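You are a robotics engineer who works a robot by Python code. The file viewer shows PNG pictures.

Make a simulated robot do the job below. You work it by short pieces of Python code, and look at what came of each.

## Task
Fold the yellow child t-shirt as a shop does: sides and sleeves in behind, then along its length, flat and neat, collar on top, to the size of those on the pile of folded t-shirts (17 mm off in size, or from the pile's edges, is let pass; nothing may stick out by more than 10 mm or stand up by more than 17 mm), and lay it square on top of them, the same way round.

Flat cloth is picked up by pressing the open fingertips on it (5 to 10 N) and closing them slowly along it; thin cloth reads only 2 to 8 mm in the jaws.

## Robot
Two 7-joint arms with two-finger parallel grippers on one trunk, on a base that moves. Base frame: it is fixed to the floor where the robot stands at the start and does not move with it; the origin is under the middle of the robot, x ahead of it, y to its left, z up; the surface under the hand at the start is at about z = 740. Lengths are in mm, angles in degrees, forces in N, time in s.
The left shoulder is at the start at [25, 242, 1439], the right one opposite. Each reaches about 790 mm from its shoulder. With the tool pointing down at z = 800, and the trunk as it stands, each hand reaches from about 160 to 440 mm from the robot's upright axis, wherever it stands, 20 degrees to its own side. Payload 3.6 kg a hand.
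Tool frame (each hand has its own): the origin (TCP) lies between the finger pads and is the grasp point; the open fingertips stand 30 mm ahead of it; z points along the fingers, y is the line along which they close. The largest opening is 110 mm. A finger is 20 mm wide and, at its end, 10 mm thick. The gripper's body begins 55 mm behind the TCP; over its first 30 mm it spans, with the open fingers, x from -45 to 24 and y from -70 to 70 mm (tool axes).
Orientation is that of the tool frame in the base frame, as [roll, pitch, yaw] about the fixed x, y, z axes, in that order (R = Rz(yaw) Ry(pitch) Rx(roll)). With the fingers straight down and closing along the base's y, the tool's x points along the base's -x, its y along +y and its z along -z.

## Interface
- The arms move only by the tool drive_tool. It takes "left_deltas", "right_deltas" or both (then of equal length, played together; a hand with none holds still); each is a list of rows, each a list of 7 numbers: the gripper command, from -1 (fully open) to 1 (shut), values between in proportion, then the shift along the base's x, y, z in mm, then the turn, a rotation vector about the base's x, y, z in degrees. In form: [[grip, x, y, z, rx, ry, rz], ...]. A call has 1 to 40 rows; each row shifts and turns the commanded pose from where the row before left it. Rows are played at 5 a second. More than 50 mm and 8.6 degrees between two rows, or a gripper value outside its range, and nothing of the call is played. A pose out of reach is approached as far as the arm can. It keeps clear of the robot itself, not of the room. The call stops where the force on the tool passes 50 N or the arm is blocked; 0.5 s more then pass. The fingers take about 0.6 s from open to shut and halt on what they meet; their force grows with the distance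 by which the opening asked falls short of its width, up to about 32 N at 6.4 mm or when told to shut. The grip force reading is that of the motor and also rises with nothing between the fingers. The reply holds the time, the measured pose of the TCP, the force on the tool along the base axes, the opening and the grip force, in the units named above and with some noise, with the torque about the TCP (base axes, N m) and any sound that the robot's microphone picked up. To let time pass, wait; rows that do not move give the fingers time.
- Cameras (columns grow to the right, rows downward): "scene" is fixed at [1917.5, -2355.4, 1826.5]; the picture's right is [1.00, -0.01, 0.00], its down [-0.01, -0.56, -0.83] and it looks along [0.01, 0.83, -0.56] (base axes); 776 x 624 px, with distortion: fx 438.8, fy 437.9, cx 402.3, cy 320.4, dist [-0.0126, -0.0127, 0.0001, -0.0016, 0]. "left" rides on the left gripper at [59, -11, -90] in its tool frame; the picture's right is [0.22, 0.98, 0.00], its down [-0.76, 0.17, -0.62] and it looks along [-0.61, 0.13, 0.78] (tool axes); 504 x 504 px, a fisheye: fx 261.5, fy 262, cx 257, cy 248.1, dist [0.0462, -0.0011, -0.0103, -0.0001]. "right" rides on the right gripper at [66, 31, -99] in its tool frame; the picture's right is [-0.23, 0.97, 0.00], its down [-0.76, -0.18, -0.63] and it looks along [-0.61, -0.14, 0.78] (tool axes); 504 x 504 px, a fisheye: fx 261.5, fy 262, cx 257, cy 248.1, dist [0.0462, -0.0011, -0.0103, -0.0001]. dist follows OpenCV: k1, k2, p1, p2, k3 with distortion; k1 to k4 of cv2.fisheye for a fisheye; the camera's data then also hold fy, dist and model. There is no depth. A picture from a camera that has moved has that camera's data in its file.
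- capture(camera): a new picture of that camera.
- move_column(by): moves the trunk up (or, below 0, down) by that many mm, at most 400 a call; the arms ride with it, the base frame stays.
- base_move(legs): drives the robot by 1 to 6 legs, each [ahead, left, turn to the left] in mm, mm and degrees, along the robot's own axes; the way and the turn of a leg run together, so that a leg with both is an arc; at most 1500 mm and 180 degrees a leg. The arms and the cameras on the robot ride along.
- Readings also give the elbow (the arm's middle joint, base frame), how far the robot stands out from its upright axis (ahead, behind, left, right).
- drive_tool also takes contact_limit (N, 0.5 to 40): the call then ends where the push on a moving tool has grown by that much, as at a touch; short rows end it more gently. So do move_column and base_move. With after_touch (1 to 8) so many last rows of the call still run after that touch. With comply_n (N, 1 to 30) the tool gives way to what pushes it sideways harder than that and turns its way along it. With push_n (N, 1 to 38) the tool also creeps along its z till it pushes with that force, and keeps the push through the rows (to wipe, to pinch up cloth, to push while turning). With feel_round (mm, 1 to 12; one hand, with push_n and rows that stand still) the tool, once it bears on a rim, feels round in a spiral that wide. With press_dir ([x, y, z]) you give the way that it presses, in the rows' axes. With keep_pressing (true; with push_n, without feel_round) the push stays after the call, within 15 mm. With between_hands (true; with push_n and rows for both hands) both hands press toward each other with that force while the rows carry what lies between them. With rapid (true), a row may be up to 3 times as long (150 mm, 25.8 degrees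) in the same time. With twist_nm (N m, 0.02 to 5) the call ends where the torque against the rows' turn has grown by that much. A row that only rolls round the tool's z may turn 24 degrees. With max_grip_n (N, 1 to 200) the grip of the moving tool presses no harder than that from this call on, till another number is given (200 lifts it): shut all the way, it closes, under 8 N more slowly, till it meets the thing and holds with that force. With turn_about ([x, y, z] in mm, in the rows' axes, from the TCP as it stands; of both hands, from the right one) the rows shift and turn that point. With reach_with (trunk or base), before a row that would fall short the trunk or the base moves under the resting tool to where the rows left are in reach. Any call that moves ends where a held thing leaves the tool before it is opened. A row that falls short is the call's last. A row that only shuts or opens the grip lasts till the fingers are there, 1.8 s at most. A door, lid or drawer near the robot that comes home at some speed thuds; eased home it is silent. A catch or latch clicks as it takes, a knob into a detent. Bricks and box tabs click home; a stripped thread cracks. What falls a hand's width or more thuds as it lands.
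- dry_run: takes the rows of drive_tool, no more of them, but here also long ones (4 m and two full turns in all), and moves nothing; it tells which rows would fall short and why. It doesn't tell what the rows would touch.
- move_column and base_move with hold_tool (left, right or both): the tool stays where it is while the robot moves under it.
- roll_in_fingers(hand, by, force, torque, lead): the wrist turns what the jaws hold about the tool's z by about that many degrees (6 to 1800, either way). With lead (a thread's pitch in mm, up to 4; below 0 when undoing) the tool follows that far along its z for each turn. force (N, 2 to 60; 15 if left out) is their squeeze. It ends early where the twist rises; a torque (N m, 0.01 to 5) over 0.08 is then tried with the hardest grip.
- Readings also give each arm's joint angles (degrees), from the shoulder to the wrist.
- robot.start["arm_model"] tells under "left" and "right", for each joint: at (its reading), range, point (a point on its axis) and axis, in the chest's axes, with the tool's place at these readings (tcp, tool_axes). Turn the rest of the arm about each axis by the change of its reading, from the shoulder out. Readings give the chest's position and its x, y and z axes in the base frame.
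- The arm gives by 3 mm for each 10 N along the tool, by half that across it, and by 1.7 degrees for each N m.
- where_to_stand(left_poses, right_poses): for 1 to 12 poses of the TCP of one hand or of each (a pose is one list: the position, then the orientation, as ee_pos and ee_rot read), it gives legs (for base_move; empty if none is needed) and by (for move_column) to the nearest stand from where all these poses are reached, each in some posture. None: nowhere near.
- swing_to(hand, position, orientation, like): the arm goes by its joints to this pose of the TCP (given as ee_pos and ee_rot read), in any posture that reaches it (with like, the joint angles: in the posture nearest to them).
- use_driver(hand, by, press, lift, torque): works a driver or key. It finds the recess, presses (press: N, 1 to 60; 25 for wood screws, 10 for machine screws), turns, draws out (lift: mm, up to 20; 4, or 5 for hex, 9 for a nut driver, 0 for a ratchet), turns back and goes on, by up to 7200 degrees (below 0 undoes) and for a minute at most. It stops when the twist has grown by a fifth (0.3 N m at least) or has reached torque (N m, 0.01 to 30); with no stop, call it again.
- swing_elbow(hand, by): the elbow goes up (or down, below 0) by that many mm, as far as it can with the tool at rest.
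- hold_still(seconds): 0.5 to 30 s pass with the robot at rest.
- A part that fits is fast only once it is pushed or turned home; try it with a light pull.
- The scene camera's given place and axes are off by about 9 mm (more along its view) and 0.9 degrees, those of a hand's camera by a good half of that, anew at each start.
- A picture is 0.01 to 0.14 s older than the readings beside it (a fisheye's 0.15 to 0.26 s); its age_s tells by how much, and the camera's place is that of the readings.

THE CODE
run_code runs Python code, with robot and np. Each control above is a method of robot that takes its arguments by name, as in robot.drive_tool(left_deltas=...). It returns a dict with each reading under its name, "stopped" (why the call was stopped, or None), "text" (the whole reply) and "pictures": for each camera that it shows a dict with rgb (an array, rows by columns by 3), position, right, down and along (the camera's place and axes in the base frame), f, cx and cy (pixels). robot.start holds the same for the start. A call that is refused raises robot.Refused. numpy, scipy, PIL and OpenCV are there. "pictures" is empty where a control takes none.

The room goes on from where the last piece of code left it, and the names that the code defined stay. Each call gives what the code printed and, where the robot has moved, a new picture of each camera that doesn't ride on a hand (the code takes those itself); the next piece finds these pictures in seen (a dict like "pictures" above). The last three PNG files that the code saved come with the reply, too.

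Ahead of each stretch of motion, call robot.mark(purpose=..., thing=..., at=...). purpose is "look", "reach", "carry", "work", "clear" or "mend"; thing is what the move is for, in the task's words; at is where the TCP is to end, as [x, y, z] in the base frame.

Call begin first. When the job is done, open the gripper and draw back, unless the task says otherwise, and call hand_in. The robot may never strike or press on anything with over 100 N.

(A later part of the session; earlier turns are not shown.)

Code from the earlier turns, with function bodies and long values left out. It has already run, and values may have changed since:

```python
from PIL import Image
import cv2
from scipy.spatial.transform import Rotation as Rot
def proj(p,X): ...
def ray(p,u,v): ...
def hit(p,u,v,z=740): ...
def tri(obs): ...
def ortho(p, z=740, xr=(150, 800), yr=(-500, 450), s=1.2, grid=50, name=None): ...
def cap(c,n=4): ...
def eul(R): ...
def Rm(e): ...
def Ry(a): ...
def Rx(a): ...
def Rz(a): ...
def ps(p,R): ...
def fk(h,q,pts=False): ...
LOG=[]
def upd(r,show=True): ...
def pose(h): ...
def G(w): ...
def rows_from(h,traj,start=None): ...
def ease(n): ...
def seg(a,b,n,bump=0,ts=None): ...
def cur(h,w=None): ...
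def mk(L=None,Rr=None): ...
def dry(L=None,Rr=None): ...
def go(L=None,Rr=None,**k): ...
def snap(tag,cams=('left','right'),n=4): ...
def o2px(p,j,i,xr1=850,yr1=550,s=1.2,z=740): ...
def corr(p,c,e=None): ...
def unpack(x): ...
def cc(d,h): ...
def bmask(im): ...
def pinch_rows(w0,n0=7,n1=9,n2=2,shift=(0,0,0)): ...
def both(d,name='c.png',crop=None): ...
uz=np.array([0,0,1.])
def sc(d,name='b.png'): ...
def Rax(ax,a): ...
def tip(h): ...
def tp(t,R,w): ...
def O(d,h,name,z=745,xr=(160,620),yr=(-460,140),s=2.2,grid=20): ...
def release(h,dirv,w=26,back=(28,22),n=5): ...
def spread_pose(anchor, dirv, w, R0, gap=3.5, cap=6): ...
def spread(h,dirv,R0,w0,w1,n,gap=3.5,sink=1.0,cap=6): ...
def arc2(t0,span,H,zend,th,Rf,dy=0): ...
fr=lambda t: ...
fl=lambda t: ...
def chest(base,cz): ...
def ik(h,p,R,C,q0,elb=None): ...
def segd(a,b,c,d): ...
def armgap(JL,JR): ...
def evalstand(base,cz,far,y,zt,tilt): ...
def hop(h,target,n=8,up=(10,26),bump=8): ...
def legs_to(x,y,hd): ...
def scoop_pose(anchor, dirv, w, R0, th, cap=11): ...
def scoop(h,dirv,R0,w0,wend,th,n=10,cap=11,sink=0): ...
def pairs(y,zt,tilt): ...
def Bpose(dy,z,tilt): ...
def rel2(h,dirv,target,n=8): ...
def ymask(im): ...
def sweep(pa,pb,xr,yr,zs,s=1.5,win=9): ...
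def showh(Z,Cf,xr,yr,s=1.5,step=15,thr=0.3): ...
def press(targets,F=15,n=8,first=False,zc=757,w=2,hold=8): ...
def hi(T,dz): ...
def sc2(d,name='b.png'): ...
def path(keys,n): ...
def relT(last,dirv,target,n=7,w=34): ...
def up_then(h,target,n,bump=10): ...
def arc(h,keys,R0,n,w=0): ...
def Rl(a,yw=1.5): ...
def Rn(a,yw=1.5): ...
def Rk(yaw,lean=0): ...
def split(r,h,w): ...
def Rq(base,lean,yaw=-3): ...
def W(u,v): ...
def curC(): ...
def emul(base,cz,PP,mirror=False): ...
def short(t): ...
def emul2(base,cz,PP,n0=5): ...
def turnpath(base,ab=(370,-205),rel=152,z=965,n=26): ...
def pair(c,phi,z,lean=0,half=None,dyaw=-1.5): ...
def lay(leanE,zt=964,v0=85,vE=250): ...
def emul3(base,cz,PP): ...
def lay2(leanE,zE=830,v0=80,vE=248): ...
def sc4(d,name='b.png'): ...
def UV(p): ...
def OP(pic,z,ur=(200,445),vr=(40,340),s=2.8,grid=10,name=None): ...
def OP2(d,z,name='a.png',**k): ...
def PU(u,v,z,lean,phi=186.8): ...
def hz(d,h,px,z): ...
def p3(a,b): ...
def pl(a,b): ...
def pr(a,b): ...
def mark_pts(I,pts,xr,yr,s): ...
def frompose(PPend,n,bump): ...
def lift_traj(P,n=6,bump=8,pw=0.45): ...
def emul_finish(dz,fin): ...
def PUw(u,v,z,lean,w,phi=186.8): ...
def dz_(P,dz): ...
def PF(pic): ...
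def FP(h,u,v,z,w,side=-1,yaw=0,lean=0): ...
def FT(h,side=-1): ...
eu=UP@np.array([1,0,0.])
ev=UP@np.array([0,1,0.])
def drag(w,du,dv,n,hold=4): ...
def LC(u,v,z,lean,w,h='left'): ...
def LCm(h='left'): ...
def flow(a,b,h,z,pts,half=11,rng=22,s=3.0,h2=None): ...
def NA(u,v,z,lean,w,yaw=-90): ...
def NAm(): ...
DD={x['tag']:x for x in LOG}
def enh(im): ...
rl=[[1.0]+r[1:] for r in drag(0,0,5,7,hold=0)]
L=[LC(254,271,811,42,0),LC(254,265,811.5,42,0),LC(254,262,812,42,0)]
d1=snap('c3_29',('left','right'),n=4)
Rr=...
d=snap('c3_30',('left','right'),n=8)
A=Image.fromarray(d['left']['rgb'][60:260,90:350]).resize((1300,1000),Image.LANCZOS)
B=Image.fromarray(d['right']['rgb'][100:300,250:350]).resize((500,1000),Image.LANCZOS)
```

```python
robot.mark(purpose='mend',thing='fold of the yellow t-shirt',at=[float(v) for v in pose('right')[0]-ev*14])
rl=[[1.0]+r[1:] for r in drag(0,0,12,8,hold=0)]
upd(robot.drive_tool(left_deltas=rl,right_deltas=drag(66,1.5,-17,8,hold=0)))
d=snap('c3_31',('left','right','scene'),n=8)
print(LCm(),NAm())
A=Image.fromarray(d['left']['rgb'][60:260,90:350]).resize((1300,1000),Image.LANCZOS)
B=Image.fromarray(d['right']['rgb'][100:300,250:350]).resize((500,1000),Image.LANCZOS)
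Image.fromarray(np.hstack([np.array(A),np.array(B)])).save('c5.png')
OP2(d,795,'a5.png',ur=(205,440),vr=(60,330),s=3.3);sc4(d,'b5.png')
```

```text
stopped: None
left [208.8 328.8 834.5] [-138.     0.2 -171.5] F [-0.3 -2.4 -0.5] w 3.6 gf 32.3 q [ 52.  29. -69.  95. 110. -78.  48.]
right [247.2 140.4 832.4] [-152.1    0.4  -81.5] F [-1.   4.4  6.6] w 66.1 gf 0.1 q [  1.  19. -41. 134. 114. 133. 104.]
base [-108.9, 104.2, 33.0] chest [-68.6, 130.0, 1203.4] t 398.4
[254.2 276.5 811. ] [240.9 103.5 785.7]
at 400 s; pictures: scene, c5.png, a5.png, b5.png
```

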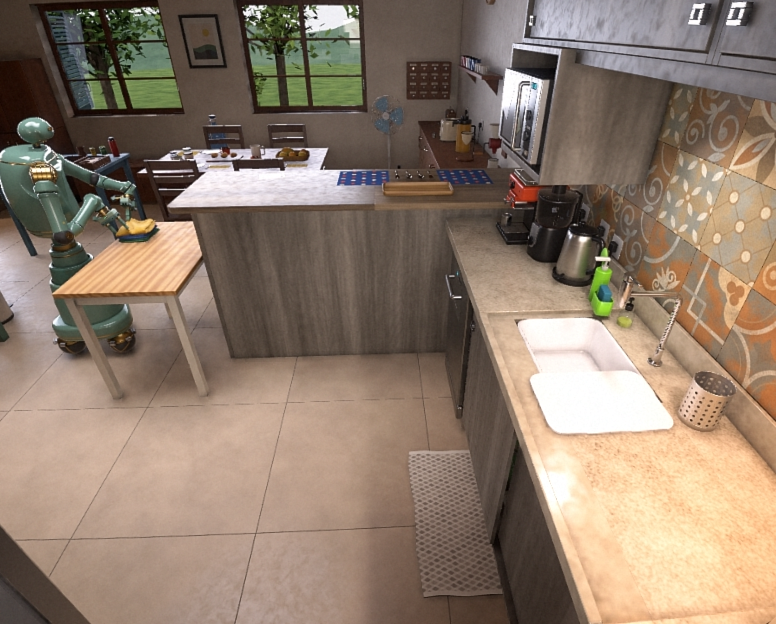

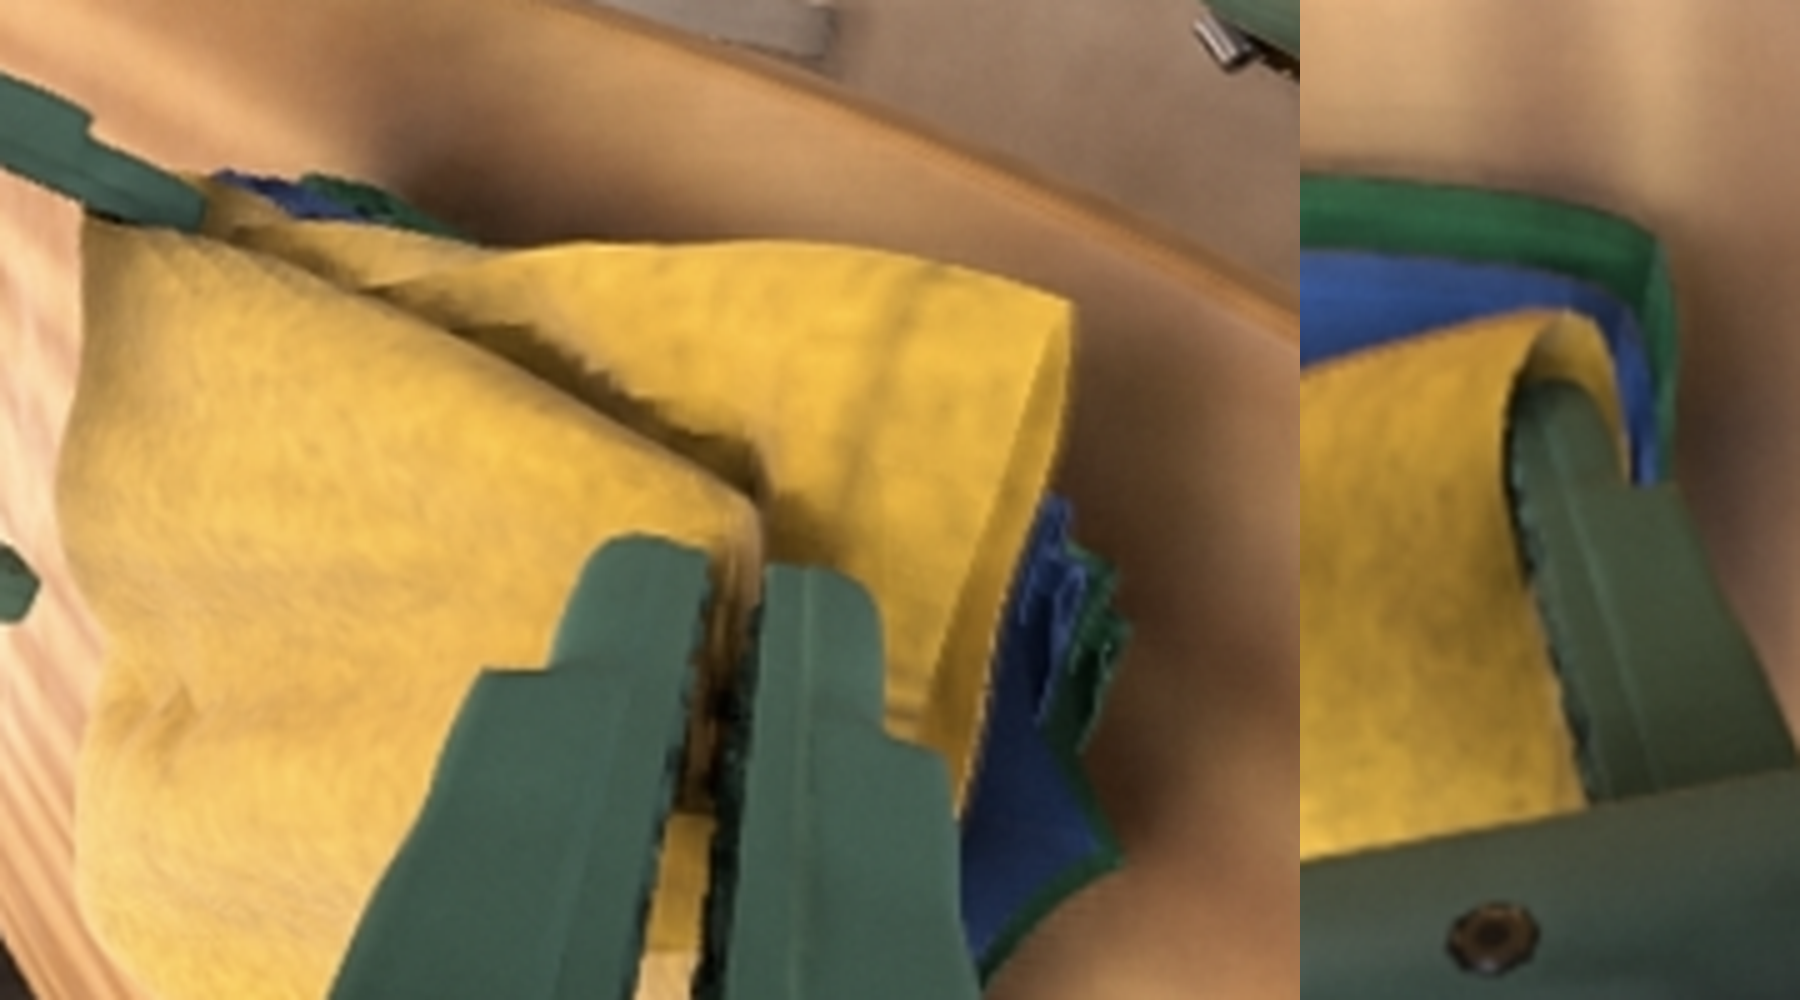

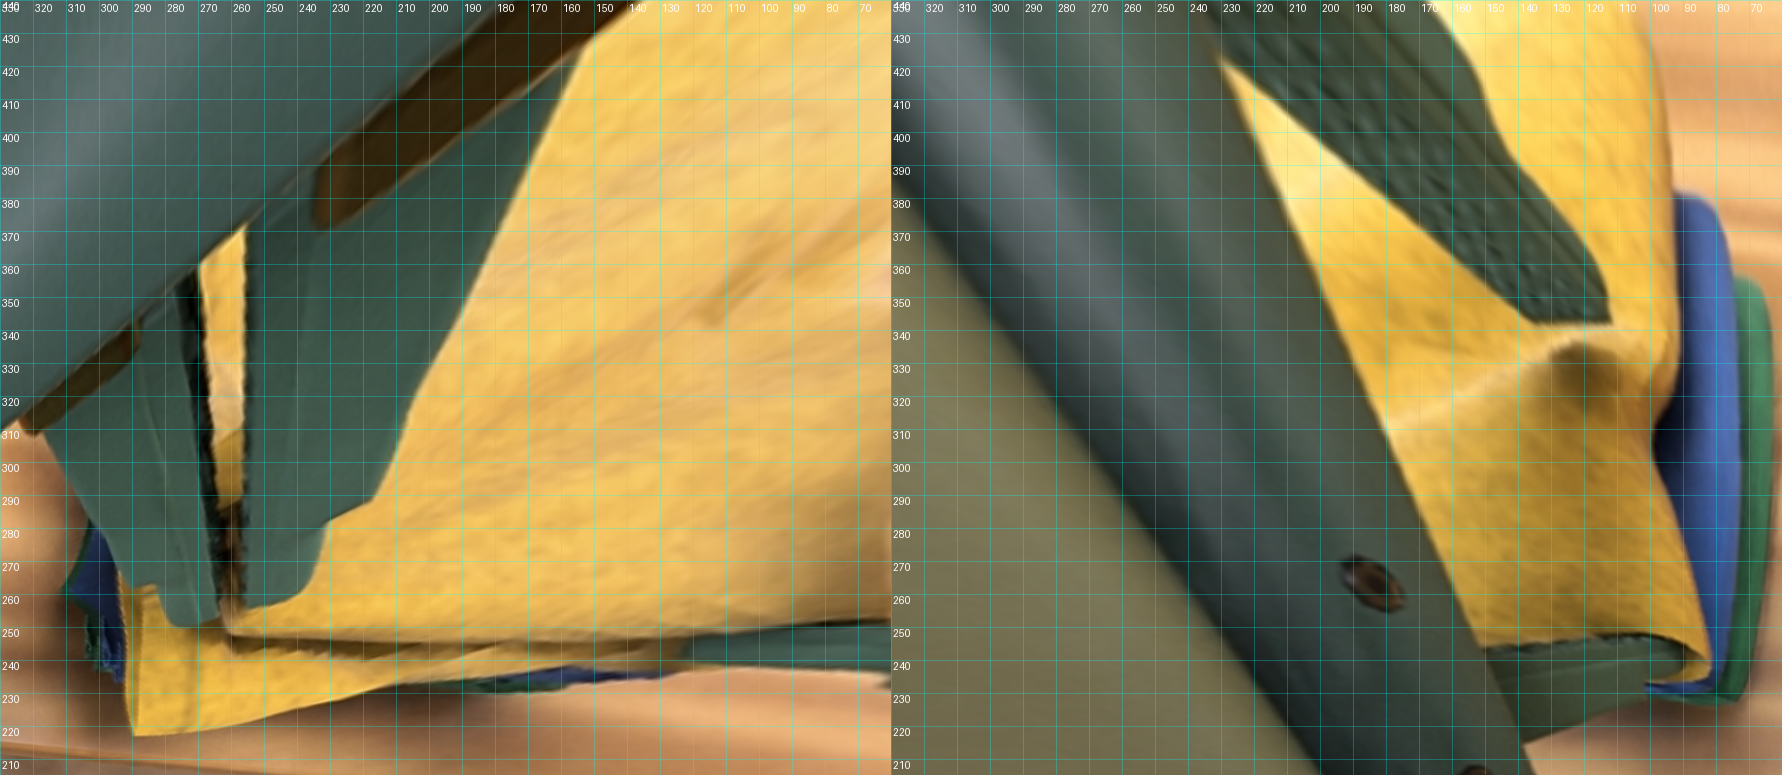

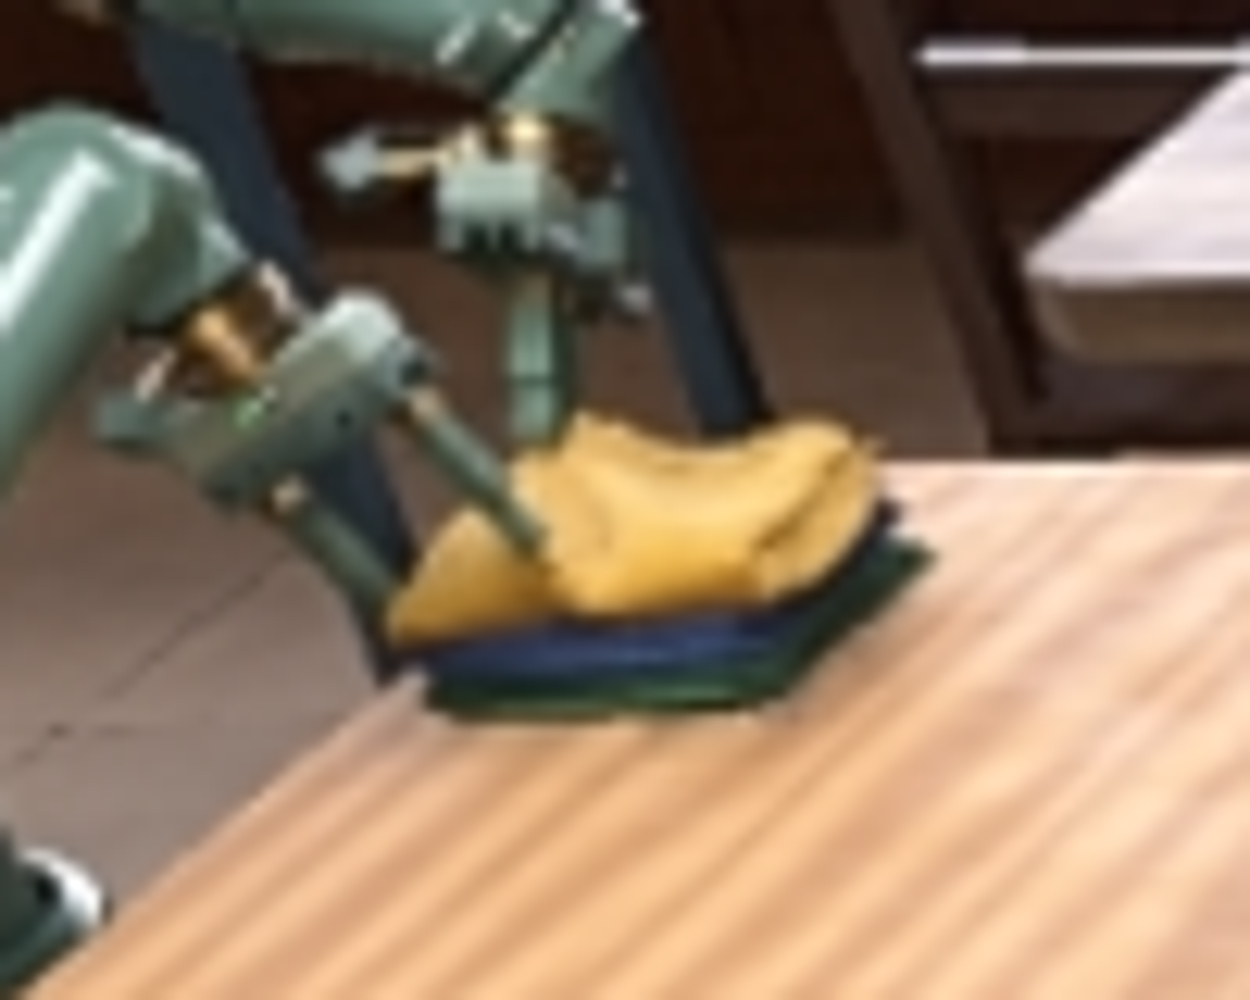

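```python
L=[LC(253.5,275,806,42,0),LC(253,274.5,801.5,42,0),LC(253,274.5,801,42,10),LC(253,276,801,42,20),LC(253,284,801,40,22),LC(253,296,803,37,22),LC(253,305,814,33,24)]
PLv=FP('left',250,205,905,60,side=0)
L+=seg(L[-1],PLv,14,bump=20)
p,R=pose('right');zt=R[:,2]
Rr=[(p,R,66),(p+uz*2,R,66),(p+uz*5-eu*1,R,66),(p+uz*9-eu*7,R,66),(p+uz*18-eu*15,R,66),(p+uz*38-eu*16,R,66)]
PRv=FP('right',408,190,895,80,side=0)
Rr+=seg(Rr[-1],PRv,15,bump=22)
t=robot.dry_run(**mk(L,Rr))['text'];print(t[:500])
print(np.linalg.norm(np.array(mk(L,Rr)['right_deltas'])[:,4:],axis=1).max())
if t.startswith('every'):
    robot.mark(purpose='clear',thing='yellow t-shirt',at=[float(v) for v in PLv[0]])
    go(L,Rr)
    d=snap('c3_32',('left','right','scene'),n=10)
    OP2(d,800,'a.png',ur=(200,450),vr=(50,330),s=3.2);both(d,'c.png');sc4(d,'b.png')
```

```text
right hand would fall short: row 12, 13, 14, 15, 16, 17, 18, 19, 20, 21 (row 12: the arm would meet the robot's body; short by 14.0 mm and 6.0 degrees; another posture of the arm reaches the last pose; with reach_with the robot looks for a place from which the rows are in reach)
7.762878497391193
at 400 s; pictures: scene
```

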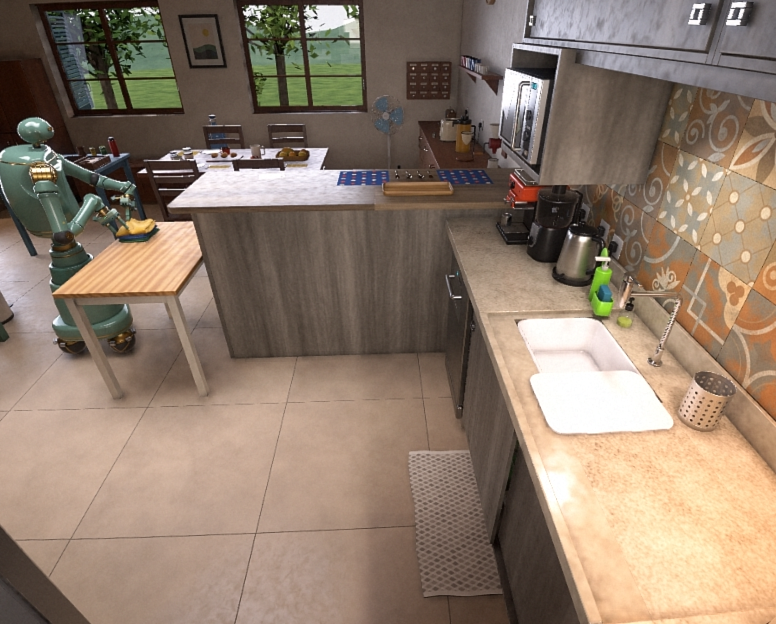

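```python
L0=L[:7];R0=Rr[:6]
def variant(zv,bump,pw,vL=225):
    PRv=FP('right',408,185,zv,80,side=0);PLv=FP('left',250,vL,905,60,side=0)
    a=R0[-1];rv=Rot.from_matrix(PRv[1]@a[1].T).as_rotvec();T=[]
    for t in ease(16):
        tp_=t**pw
        T.append((a[0]+(PRv[0]-a[0])*tp_+uz*bump*np.sin(np.pi*t),Rot.from_rotvec(rv*t).as_matrix()@a[1],66+14*t))
    LL=L0+seg(L0[-1],PLv,15,bump=20)
    return LL,R0+T
for zv,bump,pw in ((895,22,1),(880,10,1),(880,10,0.7),(870,10,0.6),(895,10,0.7)):
    LL,RR=variant(zv,bump,pw)
    print(zv,bump,pw,short(robot.dry_run(**mk(LL,RR))['text']),'| alone',short(robot.dry_run(**mk(None,RR))['text']))
```

```text
895 22 1 r[12,13,14,15,16,17,18,19,20,21,22]  meet the robot's body 8.0 | alone r[12,13,14,15,16,17,18,19,20,21,22]  meet the robot's body 8.0
880 10 1 r[14,15,16,17,18,19,20,21,22]  meet the robot's body 14.0 | alone r[14,15,16,17,18,19,20,21,22]  meet the robot's body 14.0
880 10 0.7 r[14,15,16,17,18,19,20,21,22]  meet the robot's body 13.0 | alone r[14,15,16,17,18,19,20,21,22]  meet the robot's body 13.0
870 10 0.6 r[14,15,16,17,18,19,20,21,22]  meet the robot's body 4.0 | alone r[14,15,16,17,18,19,20,21,22]  meet the robot's body 4.0
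895 10 0.7 r[13,14,15,16,17,18,19,20,21,22]  meet the robot's body 13.0 | alone r[13,14,15,16,17,18,19,20,21,22]  meet the robot's body 13.0
at 400 s; pictures: scene
```

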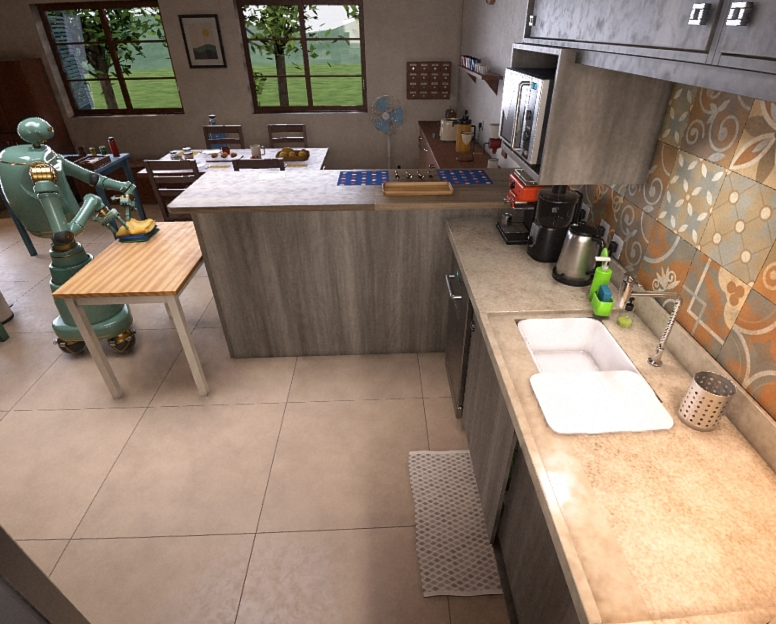

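```python
LL=L0;RR=R0+[(R0[-1][0]+uz*8,R0[-1][1],66)]
t=short(robot.dry_run(**mk(LL,RR))['text']);print(t)
if t=='OK':
    robot.mark(purpose='clear',thing='yellow t-shirt',at=[float(v) for v in LL[-1][0]+uz*60])
    go(LL,RR)
    upd(robot.move_column(by=60))
    d=snap('c3_32',('left','right','scene'),n=10)
    OP2(d,800,'a.png',ur=(200,450),vr=(50,330),s=3.2);both(d,'c.png');sc4(d,'b.png')
```

```text
OK
stopped: None
left [205.2 344.9 845.6] [-147.1   -0.1 -171.4] F [-0.5 -1.3 -0.6] w 24.1 gf 0.1 q [ 57.  30. -73.  99. 105. -83.  58.]
right [232.1 137.5 876. ] [-152.    -0.1  -81.4] F [0.4 0.  0. ] w 66.4 gf 0.1 q [ -2.  11. -39. 142.  95. 149.  82.]
base [-108.9, 104.2, 33.0] chest [-68.3, 129.6, 1203.4] t 402.2
stopped: None
left [206.  344.  905.3] [-147.    -0.2 -171.4] F [-0.5 -1.2 -0.4] w 24.1 gf 0.1 q [ 60.  29. -79.  95. 109. -78.  54.]
right [233.1 137.2 935. ] [-151.6   -0.3  -81.4] F [ 0.5 -0.2  0.2] w 66.4 gf 0.2 q [ -6.   5. -34. 140.  98. 141.  80.]
base [-108.9, 104.2, 33.0] chest [-81.7, 121.1, 1263.1] t 403.5
at 404 s; pictures: scene, a.png, c.png, b.png
```

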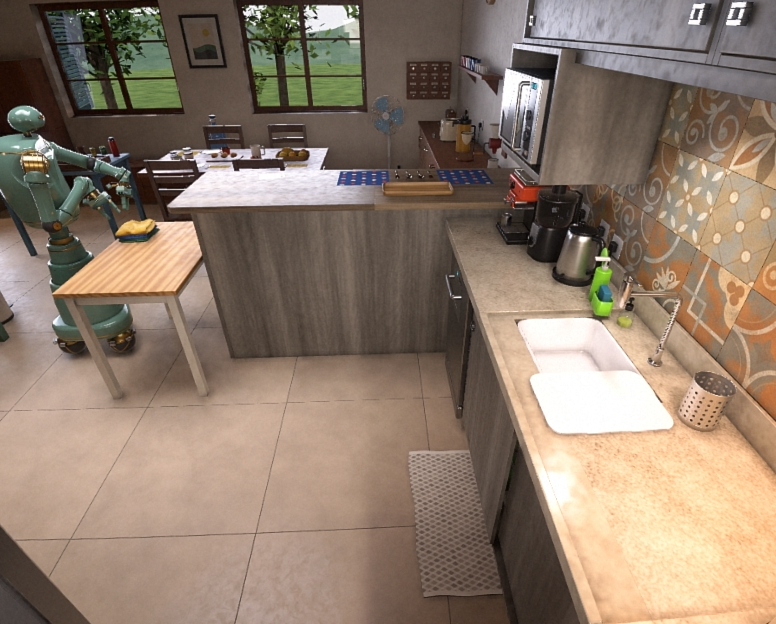

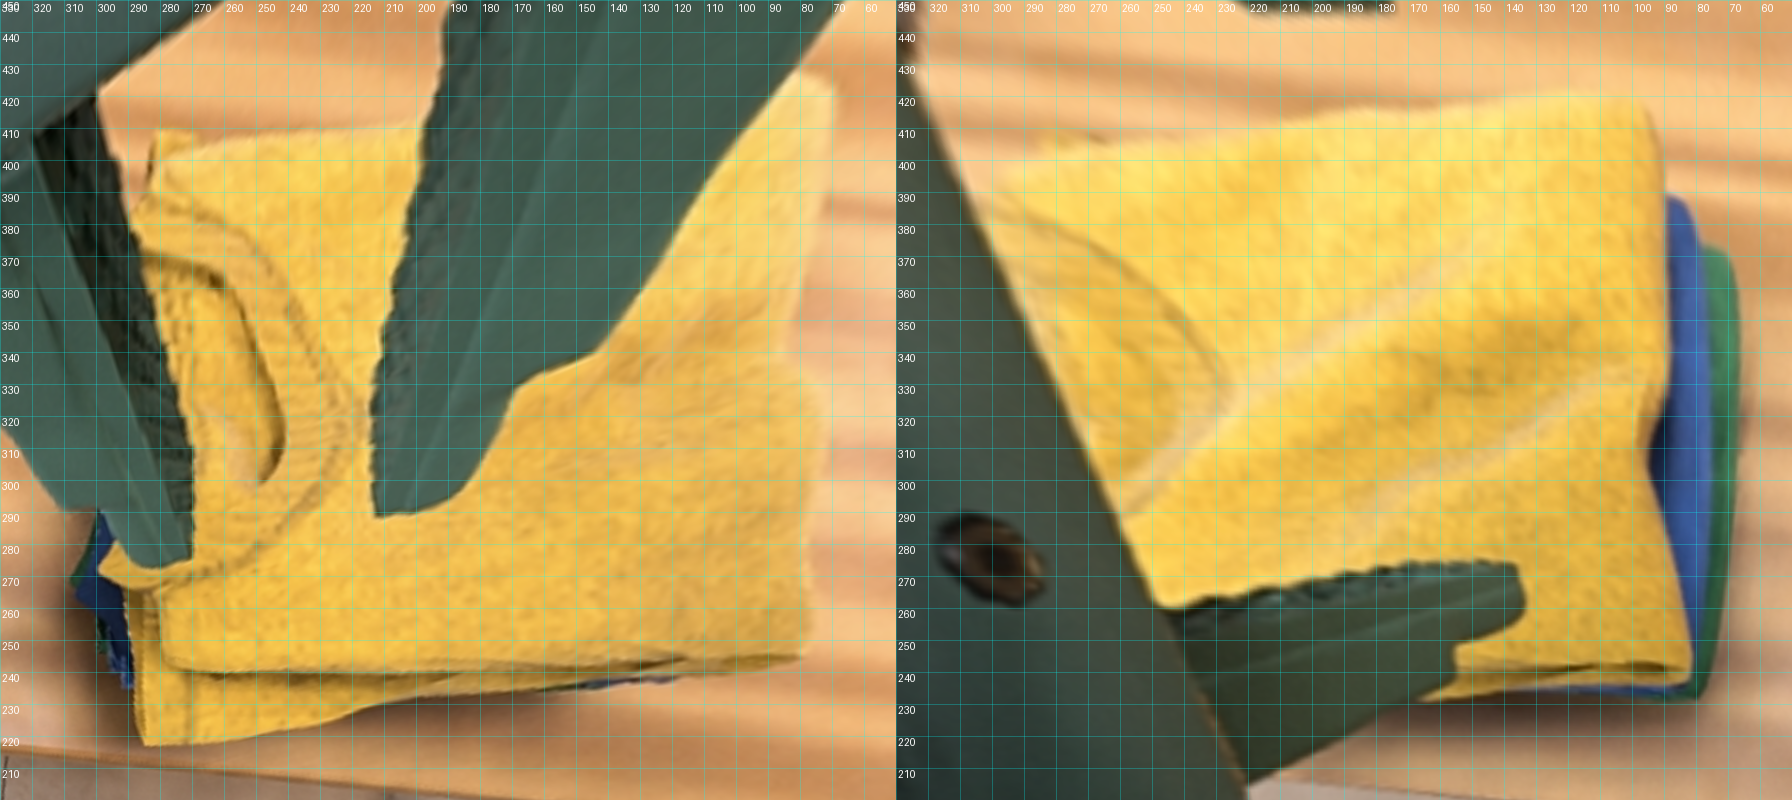

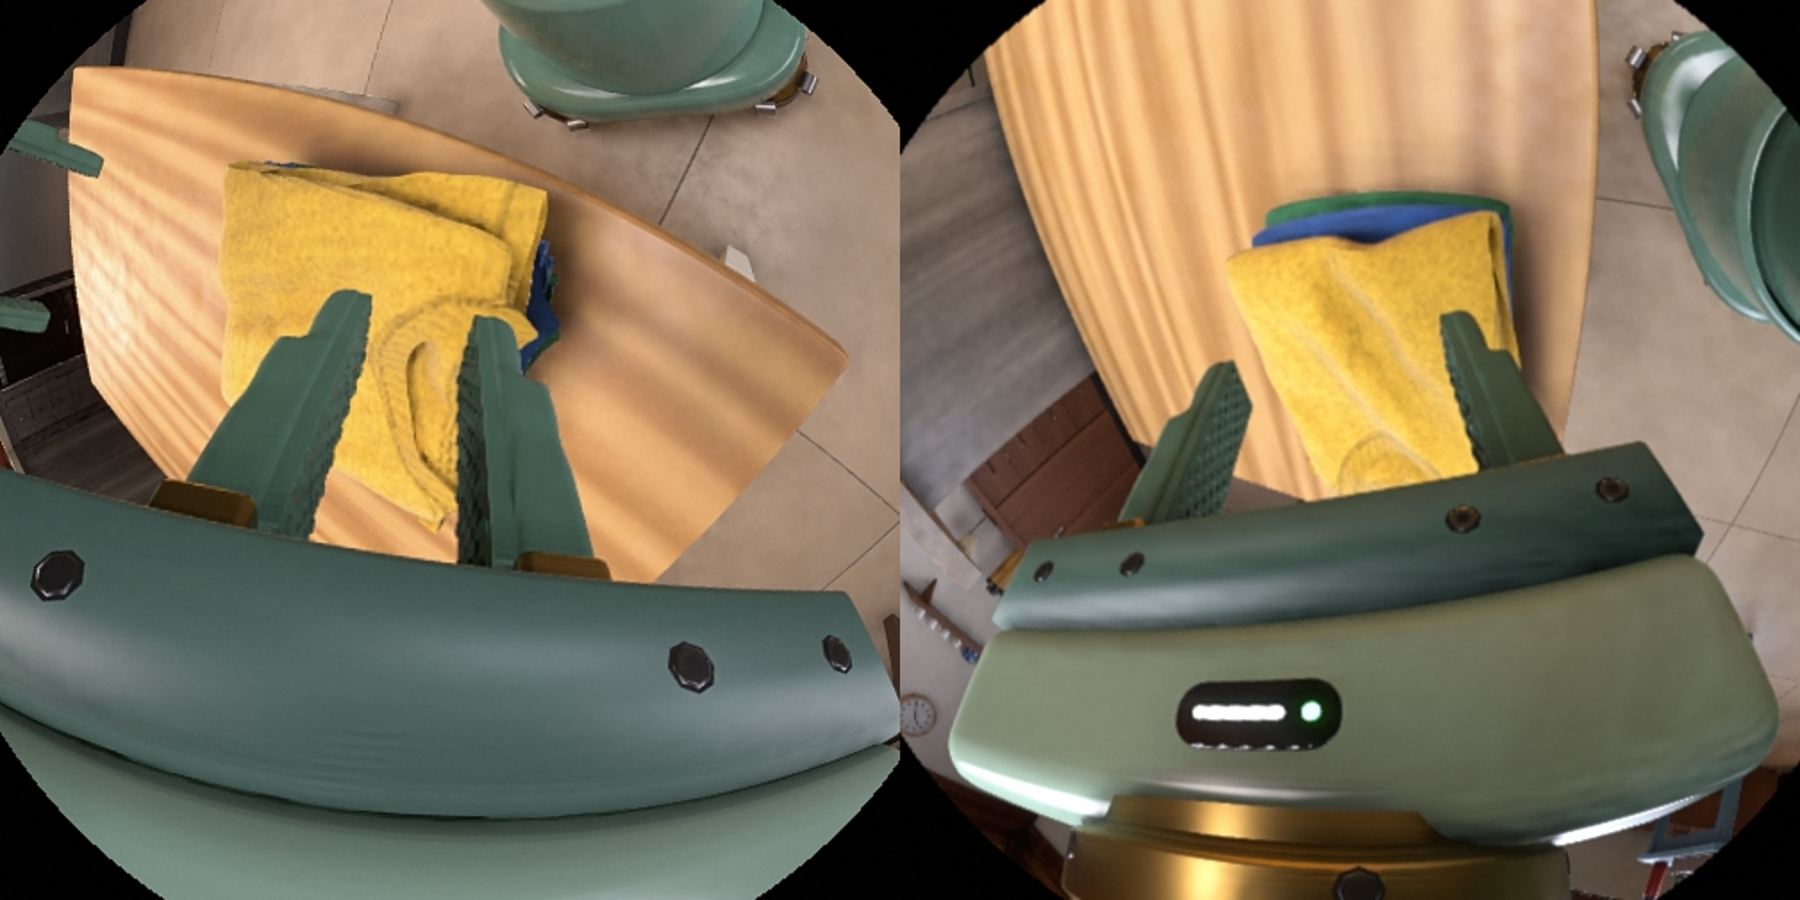

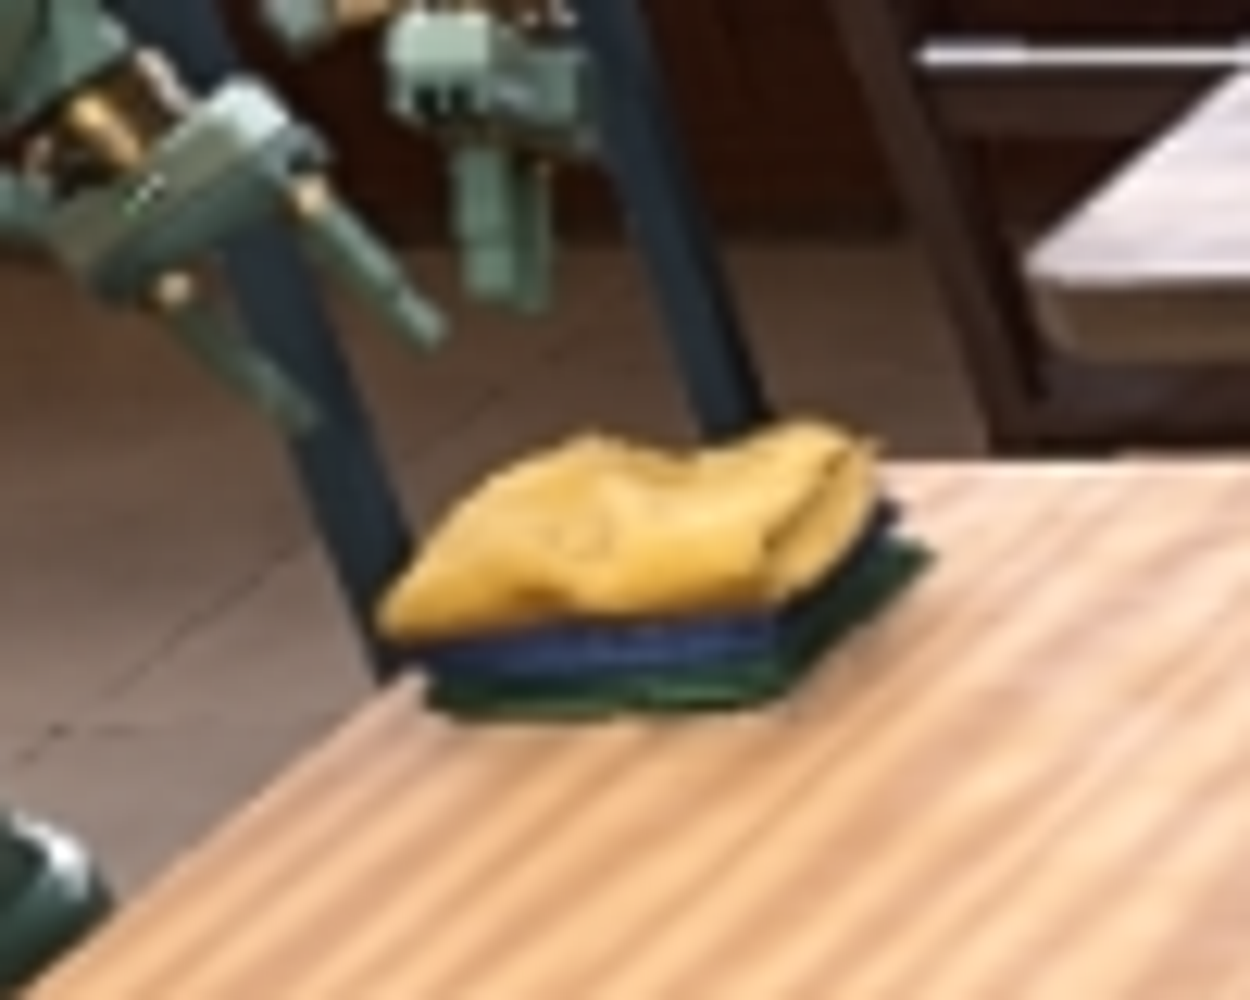

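```python
d=snap('c3_32b',('left','right'),n=14)
xr=(210,435);yr=(70,320)
Z,Cf=sweep(PF(cc(d,'left')),PF(cc(d,'right')),xr,yr,np.arange(780,845,1.0),s=1.5,win=10)
showh(Z,Cf,xr,yr,step=12,thr=0.25)
for h in ('left','right'): print(UV(cc(d,h)['position']))
A=Image.fromarray(enh(d['right']['rgb'])[95:290,170:360]).resize((1330,1365),Image.LANCZOS);A.save('a.png')
```

```text
308  296  284  272  260  248  236  224  212  200  188  176  164  152  140  128  116  104   92   80
 423    .    .    .    .    .    .    .    .  781    .    .    .    .    .    .    .    .    .    .    .
 411    .    .    .    .    .    .    .    .    .    .    .    .    .    .    .    .    .    .    .    .
 399    .    .    .  788  792    .    .  800    .    .    .    .    .    .    .    .    .    .    .    .
 387    .    .    .  789  810  811  812    .    .  793    .    .    .    .    .    .    .    .    .    .
 375    .    .    .  812  811  810  809    .  805    .    .    .    .    .    .    .  819  789  801    .
 363    .    .  806  812  794  808  805  789  794    .    .    .    .    .    .  813    .    .    .    .
 351    .    .    .  811    .  803  803  788  794    .    .    .    .    .  816  816    .    .    .    .
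 339    .    .    .  803  803  789  789  801    .    .    .    .  840    .  820  815    .    .    .    .
 327    .    .    .  803  802  800  800    .    .    .    .    .    .    .    .    .    .    .    .    .
 315    .    .    .    .  800  819  791    .    .    .    .    .    .    .    .  822    .    .    .    .
 303    .    .    .    .  800  816  782    .    .    .    .  805  842  809    .  819    .    .    .    .
 291    .    .    .    .  792    .  812    .    .  832  833    .  842  813  817    .  812    .    .    .
 279    .    .    .    .  791    .  812    .  844  832    .  797  795    .  800    .    .    .    .    .
 267    .    .    .    .    .    .    .    .  808  809    .    .  822    .    .    .  780    .    .    .
 255    .    .    .    .    .    .    .    .    .  830    .    .    .  785  780  784  785  780    .    .
 243    .    .    .    .    .    .    .    .    .    .    .    .    .  780  784    .    .    .    .    .
 231    .    .    .    .    .    .    .    .    .    .    .    .    .    .    .    .    .    .    .    .
 219    .    .    .    .    .    .    .    .    .    .    .    .    .    .    .    .    .    .    .    .
[201.9 351.5 971. ]
[ 182.5   32.9 1014.6]
at 404 s; pictures: a.png
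```

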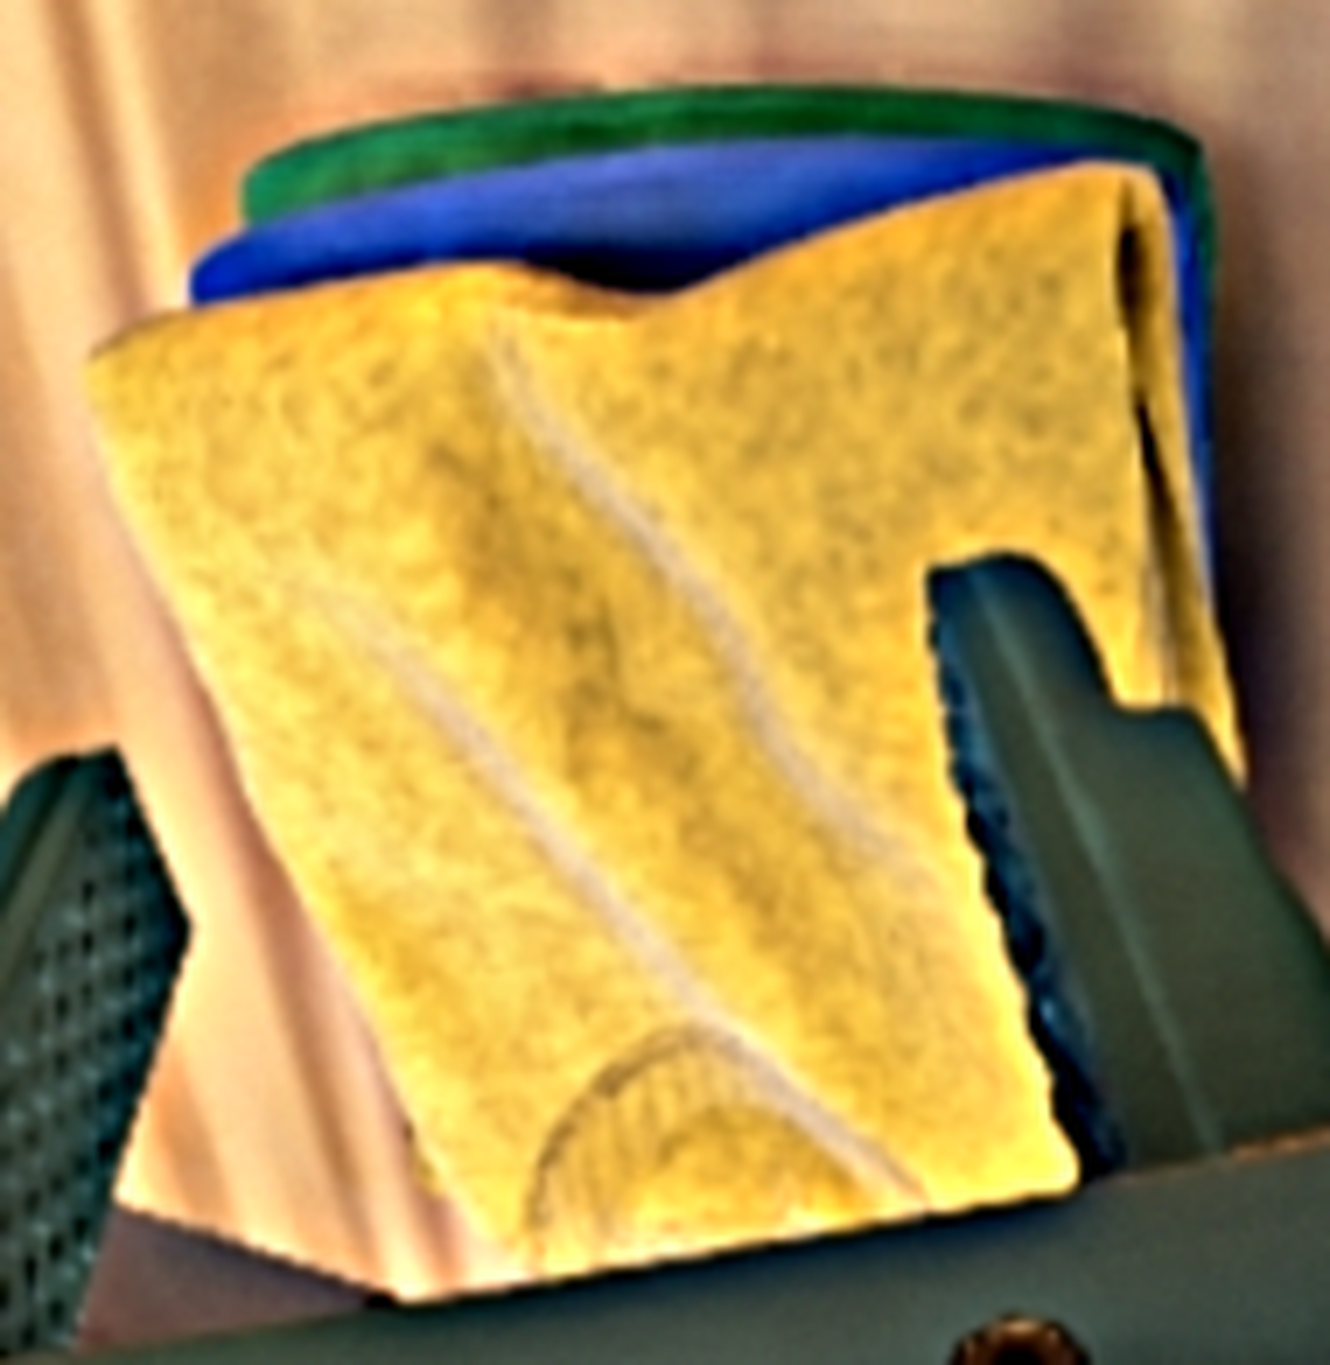

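```python
PRv=FP('right',384,266,845,50)
PLv=FP('left',240,215,880,40,side=0)
for bump in (0,15):
    RR=seg(cur('right',66),PRv,16,bump=bump);LL=seg(cur('left',24),PLv,16)
    print(bump,robot.dry_run(**mk(LL+[PLv]*3,RR+[FP('right',384,266,810,50),FP('right',384,266,790,50),FP('right',398,262,790,50)]))['text'][:400])
```

```text
0 right hand would fall short: row 18 (row 18: the arm would meet the other arm; short by 6.0 mm and 0.0 degrees; another posture of the arm reaches the last pose; with reach_with the robot looks for a place from which the rows are in reach)
15 left hand would fall short: row 14 (row 14: the arm would meet the other arm; short by 6.0 mm and 2.0 degrees; another posture of the arm reaches the last pose; with reach_with the robot looks for a place from which the rows are in reach)
at 404 s; pictures: scene
```

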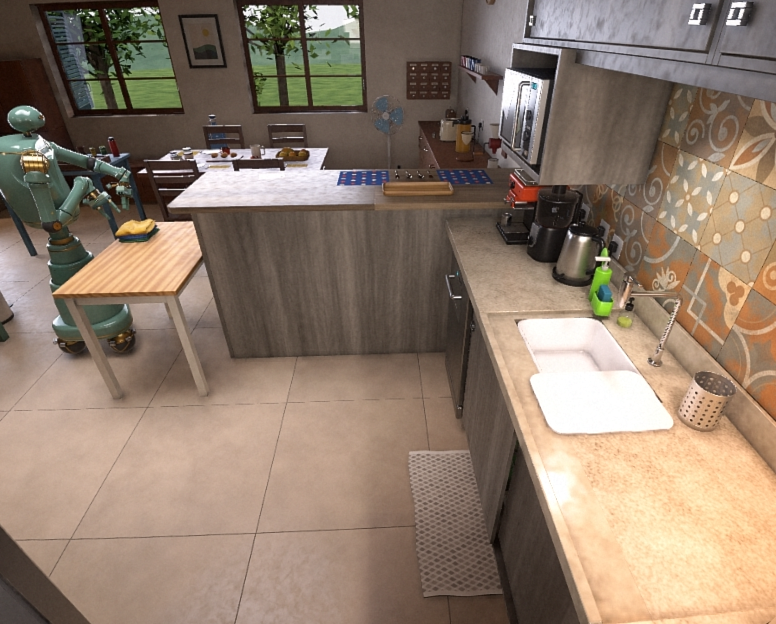

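```python
RR=seg(cur('right',66),PRv,16,bump=0)
t=robot.dry_run(**mk(None,RR+[FP('right',384,266,810,50),FP('right',384,266,790,50),FP('right',398,262,790,50)]))['text'];print(t[:400])
if t.startswith('every'):
    robot.mark(purpose='reach',thing='far shoulder of the yellow t-shirt',at=[float(v) for v in PRv[0]])
    go(None,RR[:11]);d0=snap('c3_33',('right',),n=6)
    go(None,RR[11:])
    d=snap('c3_34',('left','right'),n=8)
    print(UV(cc(d0,'right')['position']),UV(cc(d,'right')['position']))
    Image.fromarray(np.hstack([np.array(OP(cc(x,'right'),803,ur=(200,450),vr=(50,330),s=3.2)) for x in (d0,d)])).save('a.png');both(d,'c.png')
```

```text
every row is in reach
stopped: None
left [205.3 344.4 905.5] [-147.1   -0.1 -171.4] F [-0.4 -1.2 -0.4] w 24.1 gf 0.0 q [ 60.  30. -79.  95. 109. -78.  55.]
right [308.3 290.8 892. ] [-173.1   -4.4  -16.1] F [ 0.7  0.2 -0.3] w 54.6 gf 0.1 q [ 28.  -0. -32.  95. 137. 137.  31.]
base [-108.9, 104.2, 33.0] chest [-82.0, 120.8, 1263.0] t 406.7
stopped: None
left [205.3 344.3 905.6] [-147.1   -0.1 -171.4] F [-0.3 -1.4 -0.6] w 24.1 gf 0.1 q [ 60.  30. -79.  95. 109. -78.  55.]
right [337.4 348.2 874.8] [179.9  -0.2   8.2] F [ 0.6  0.2 -0.3] w 50.4 gf 0.1 q [ 42.  -9. -29.  65. 146. 128.  10.]
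base [-108.9, 104.2, 33.0] chest [-81.9, 120.7, 1262.9] t 408.3
[380.1 171.1 998.4] [448.9 250.6 981.9]
at 408 s; pictures: scene, a.png, c.png
```

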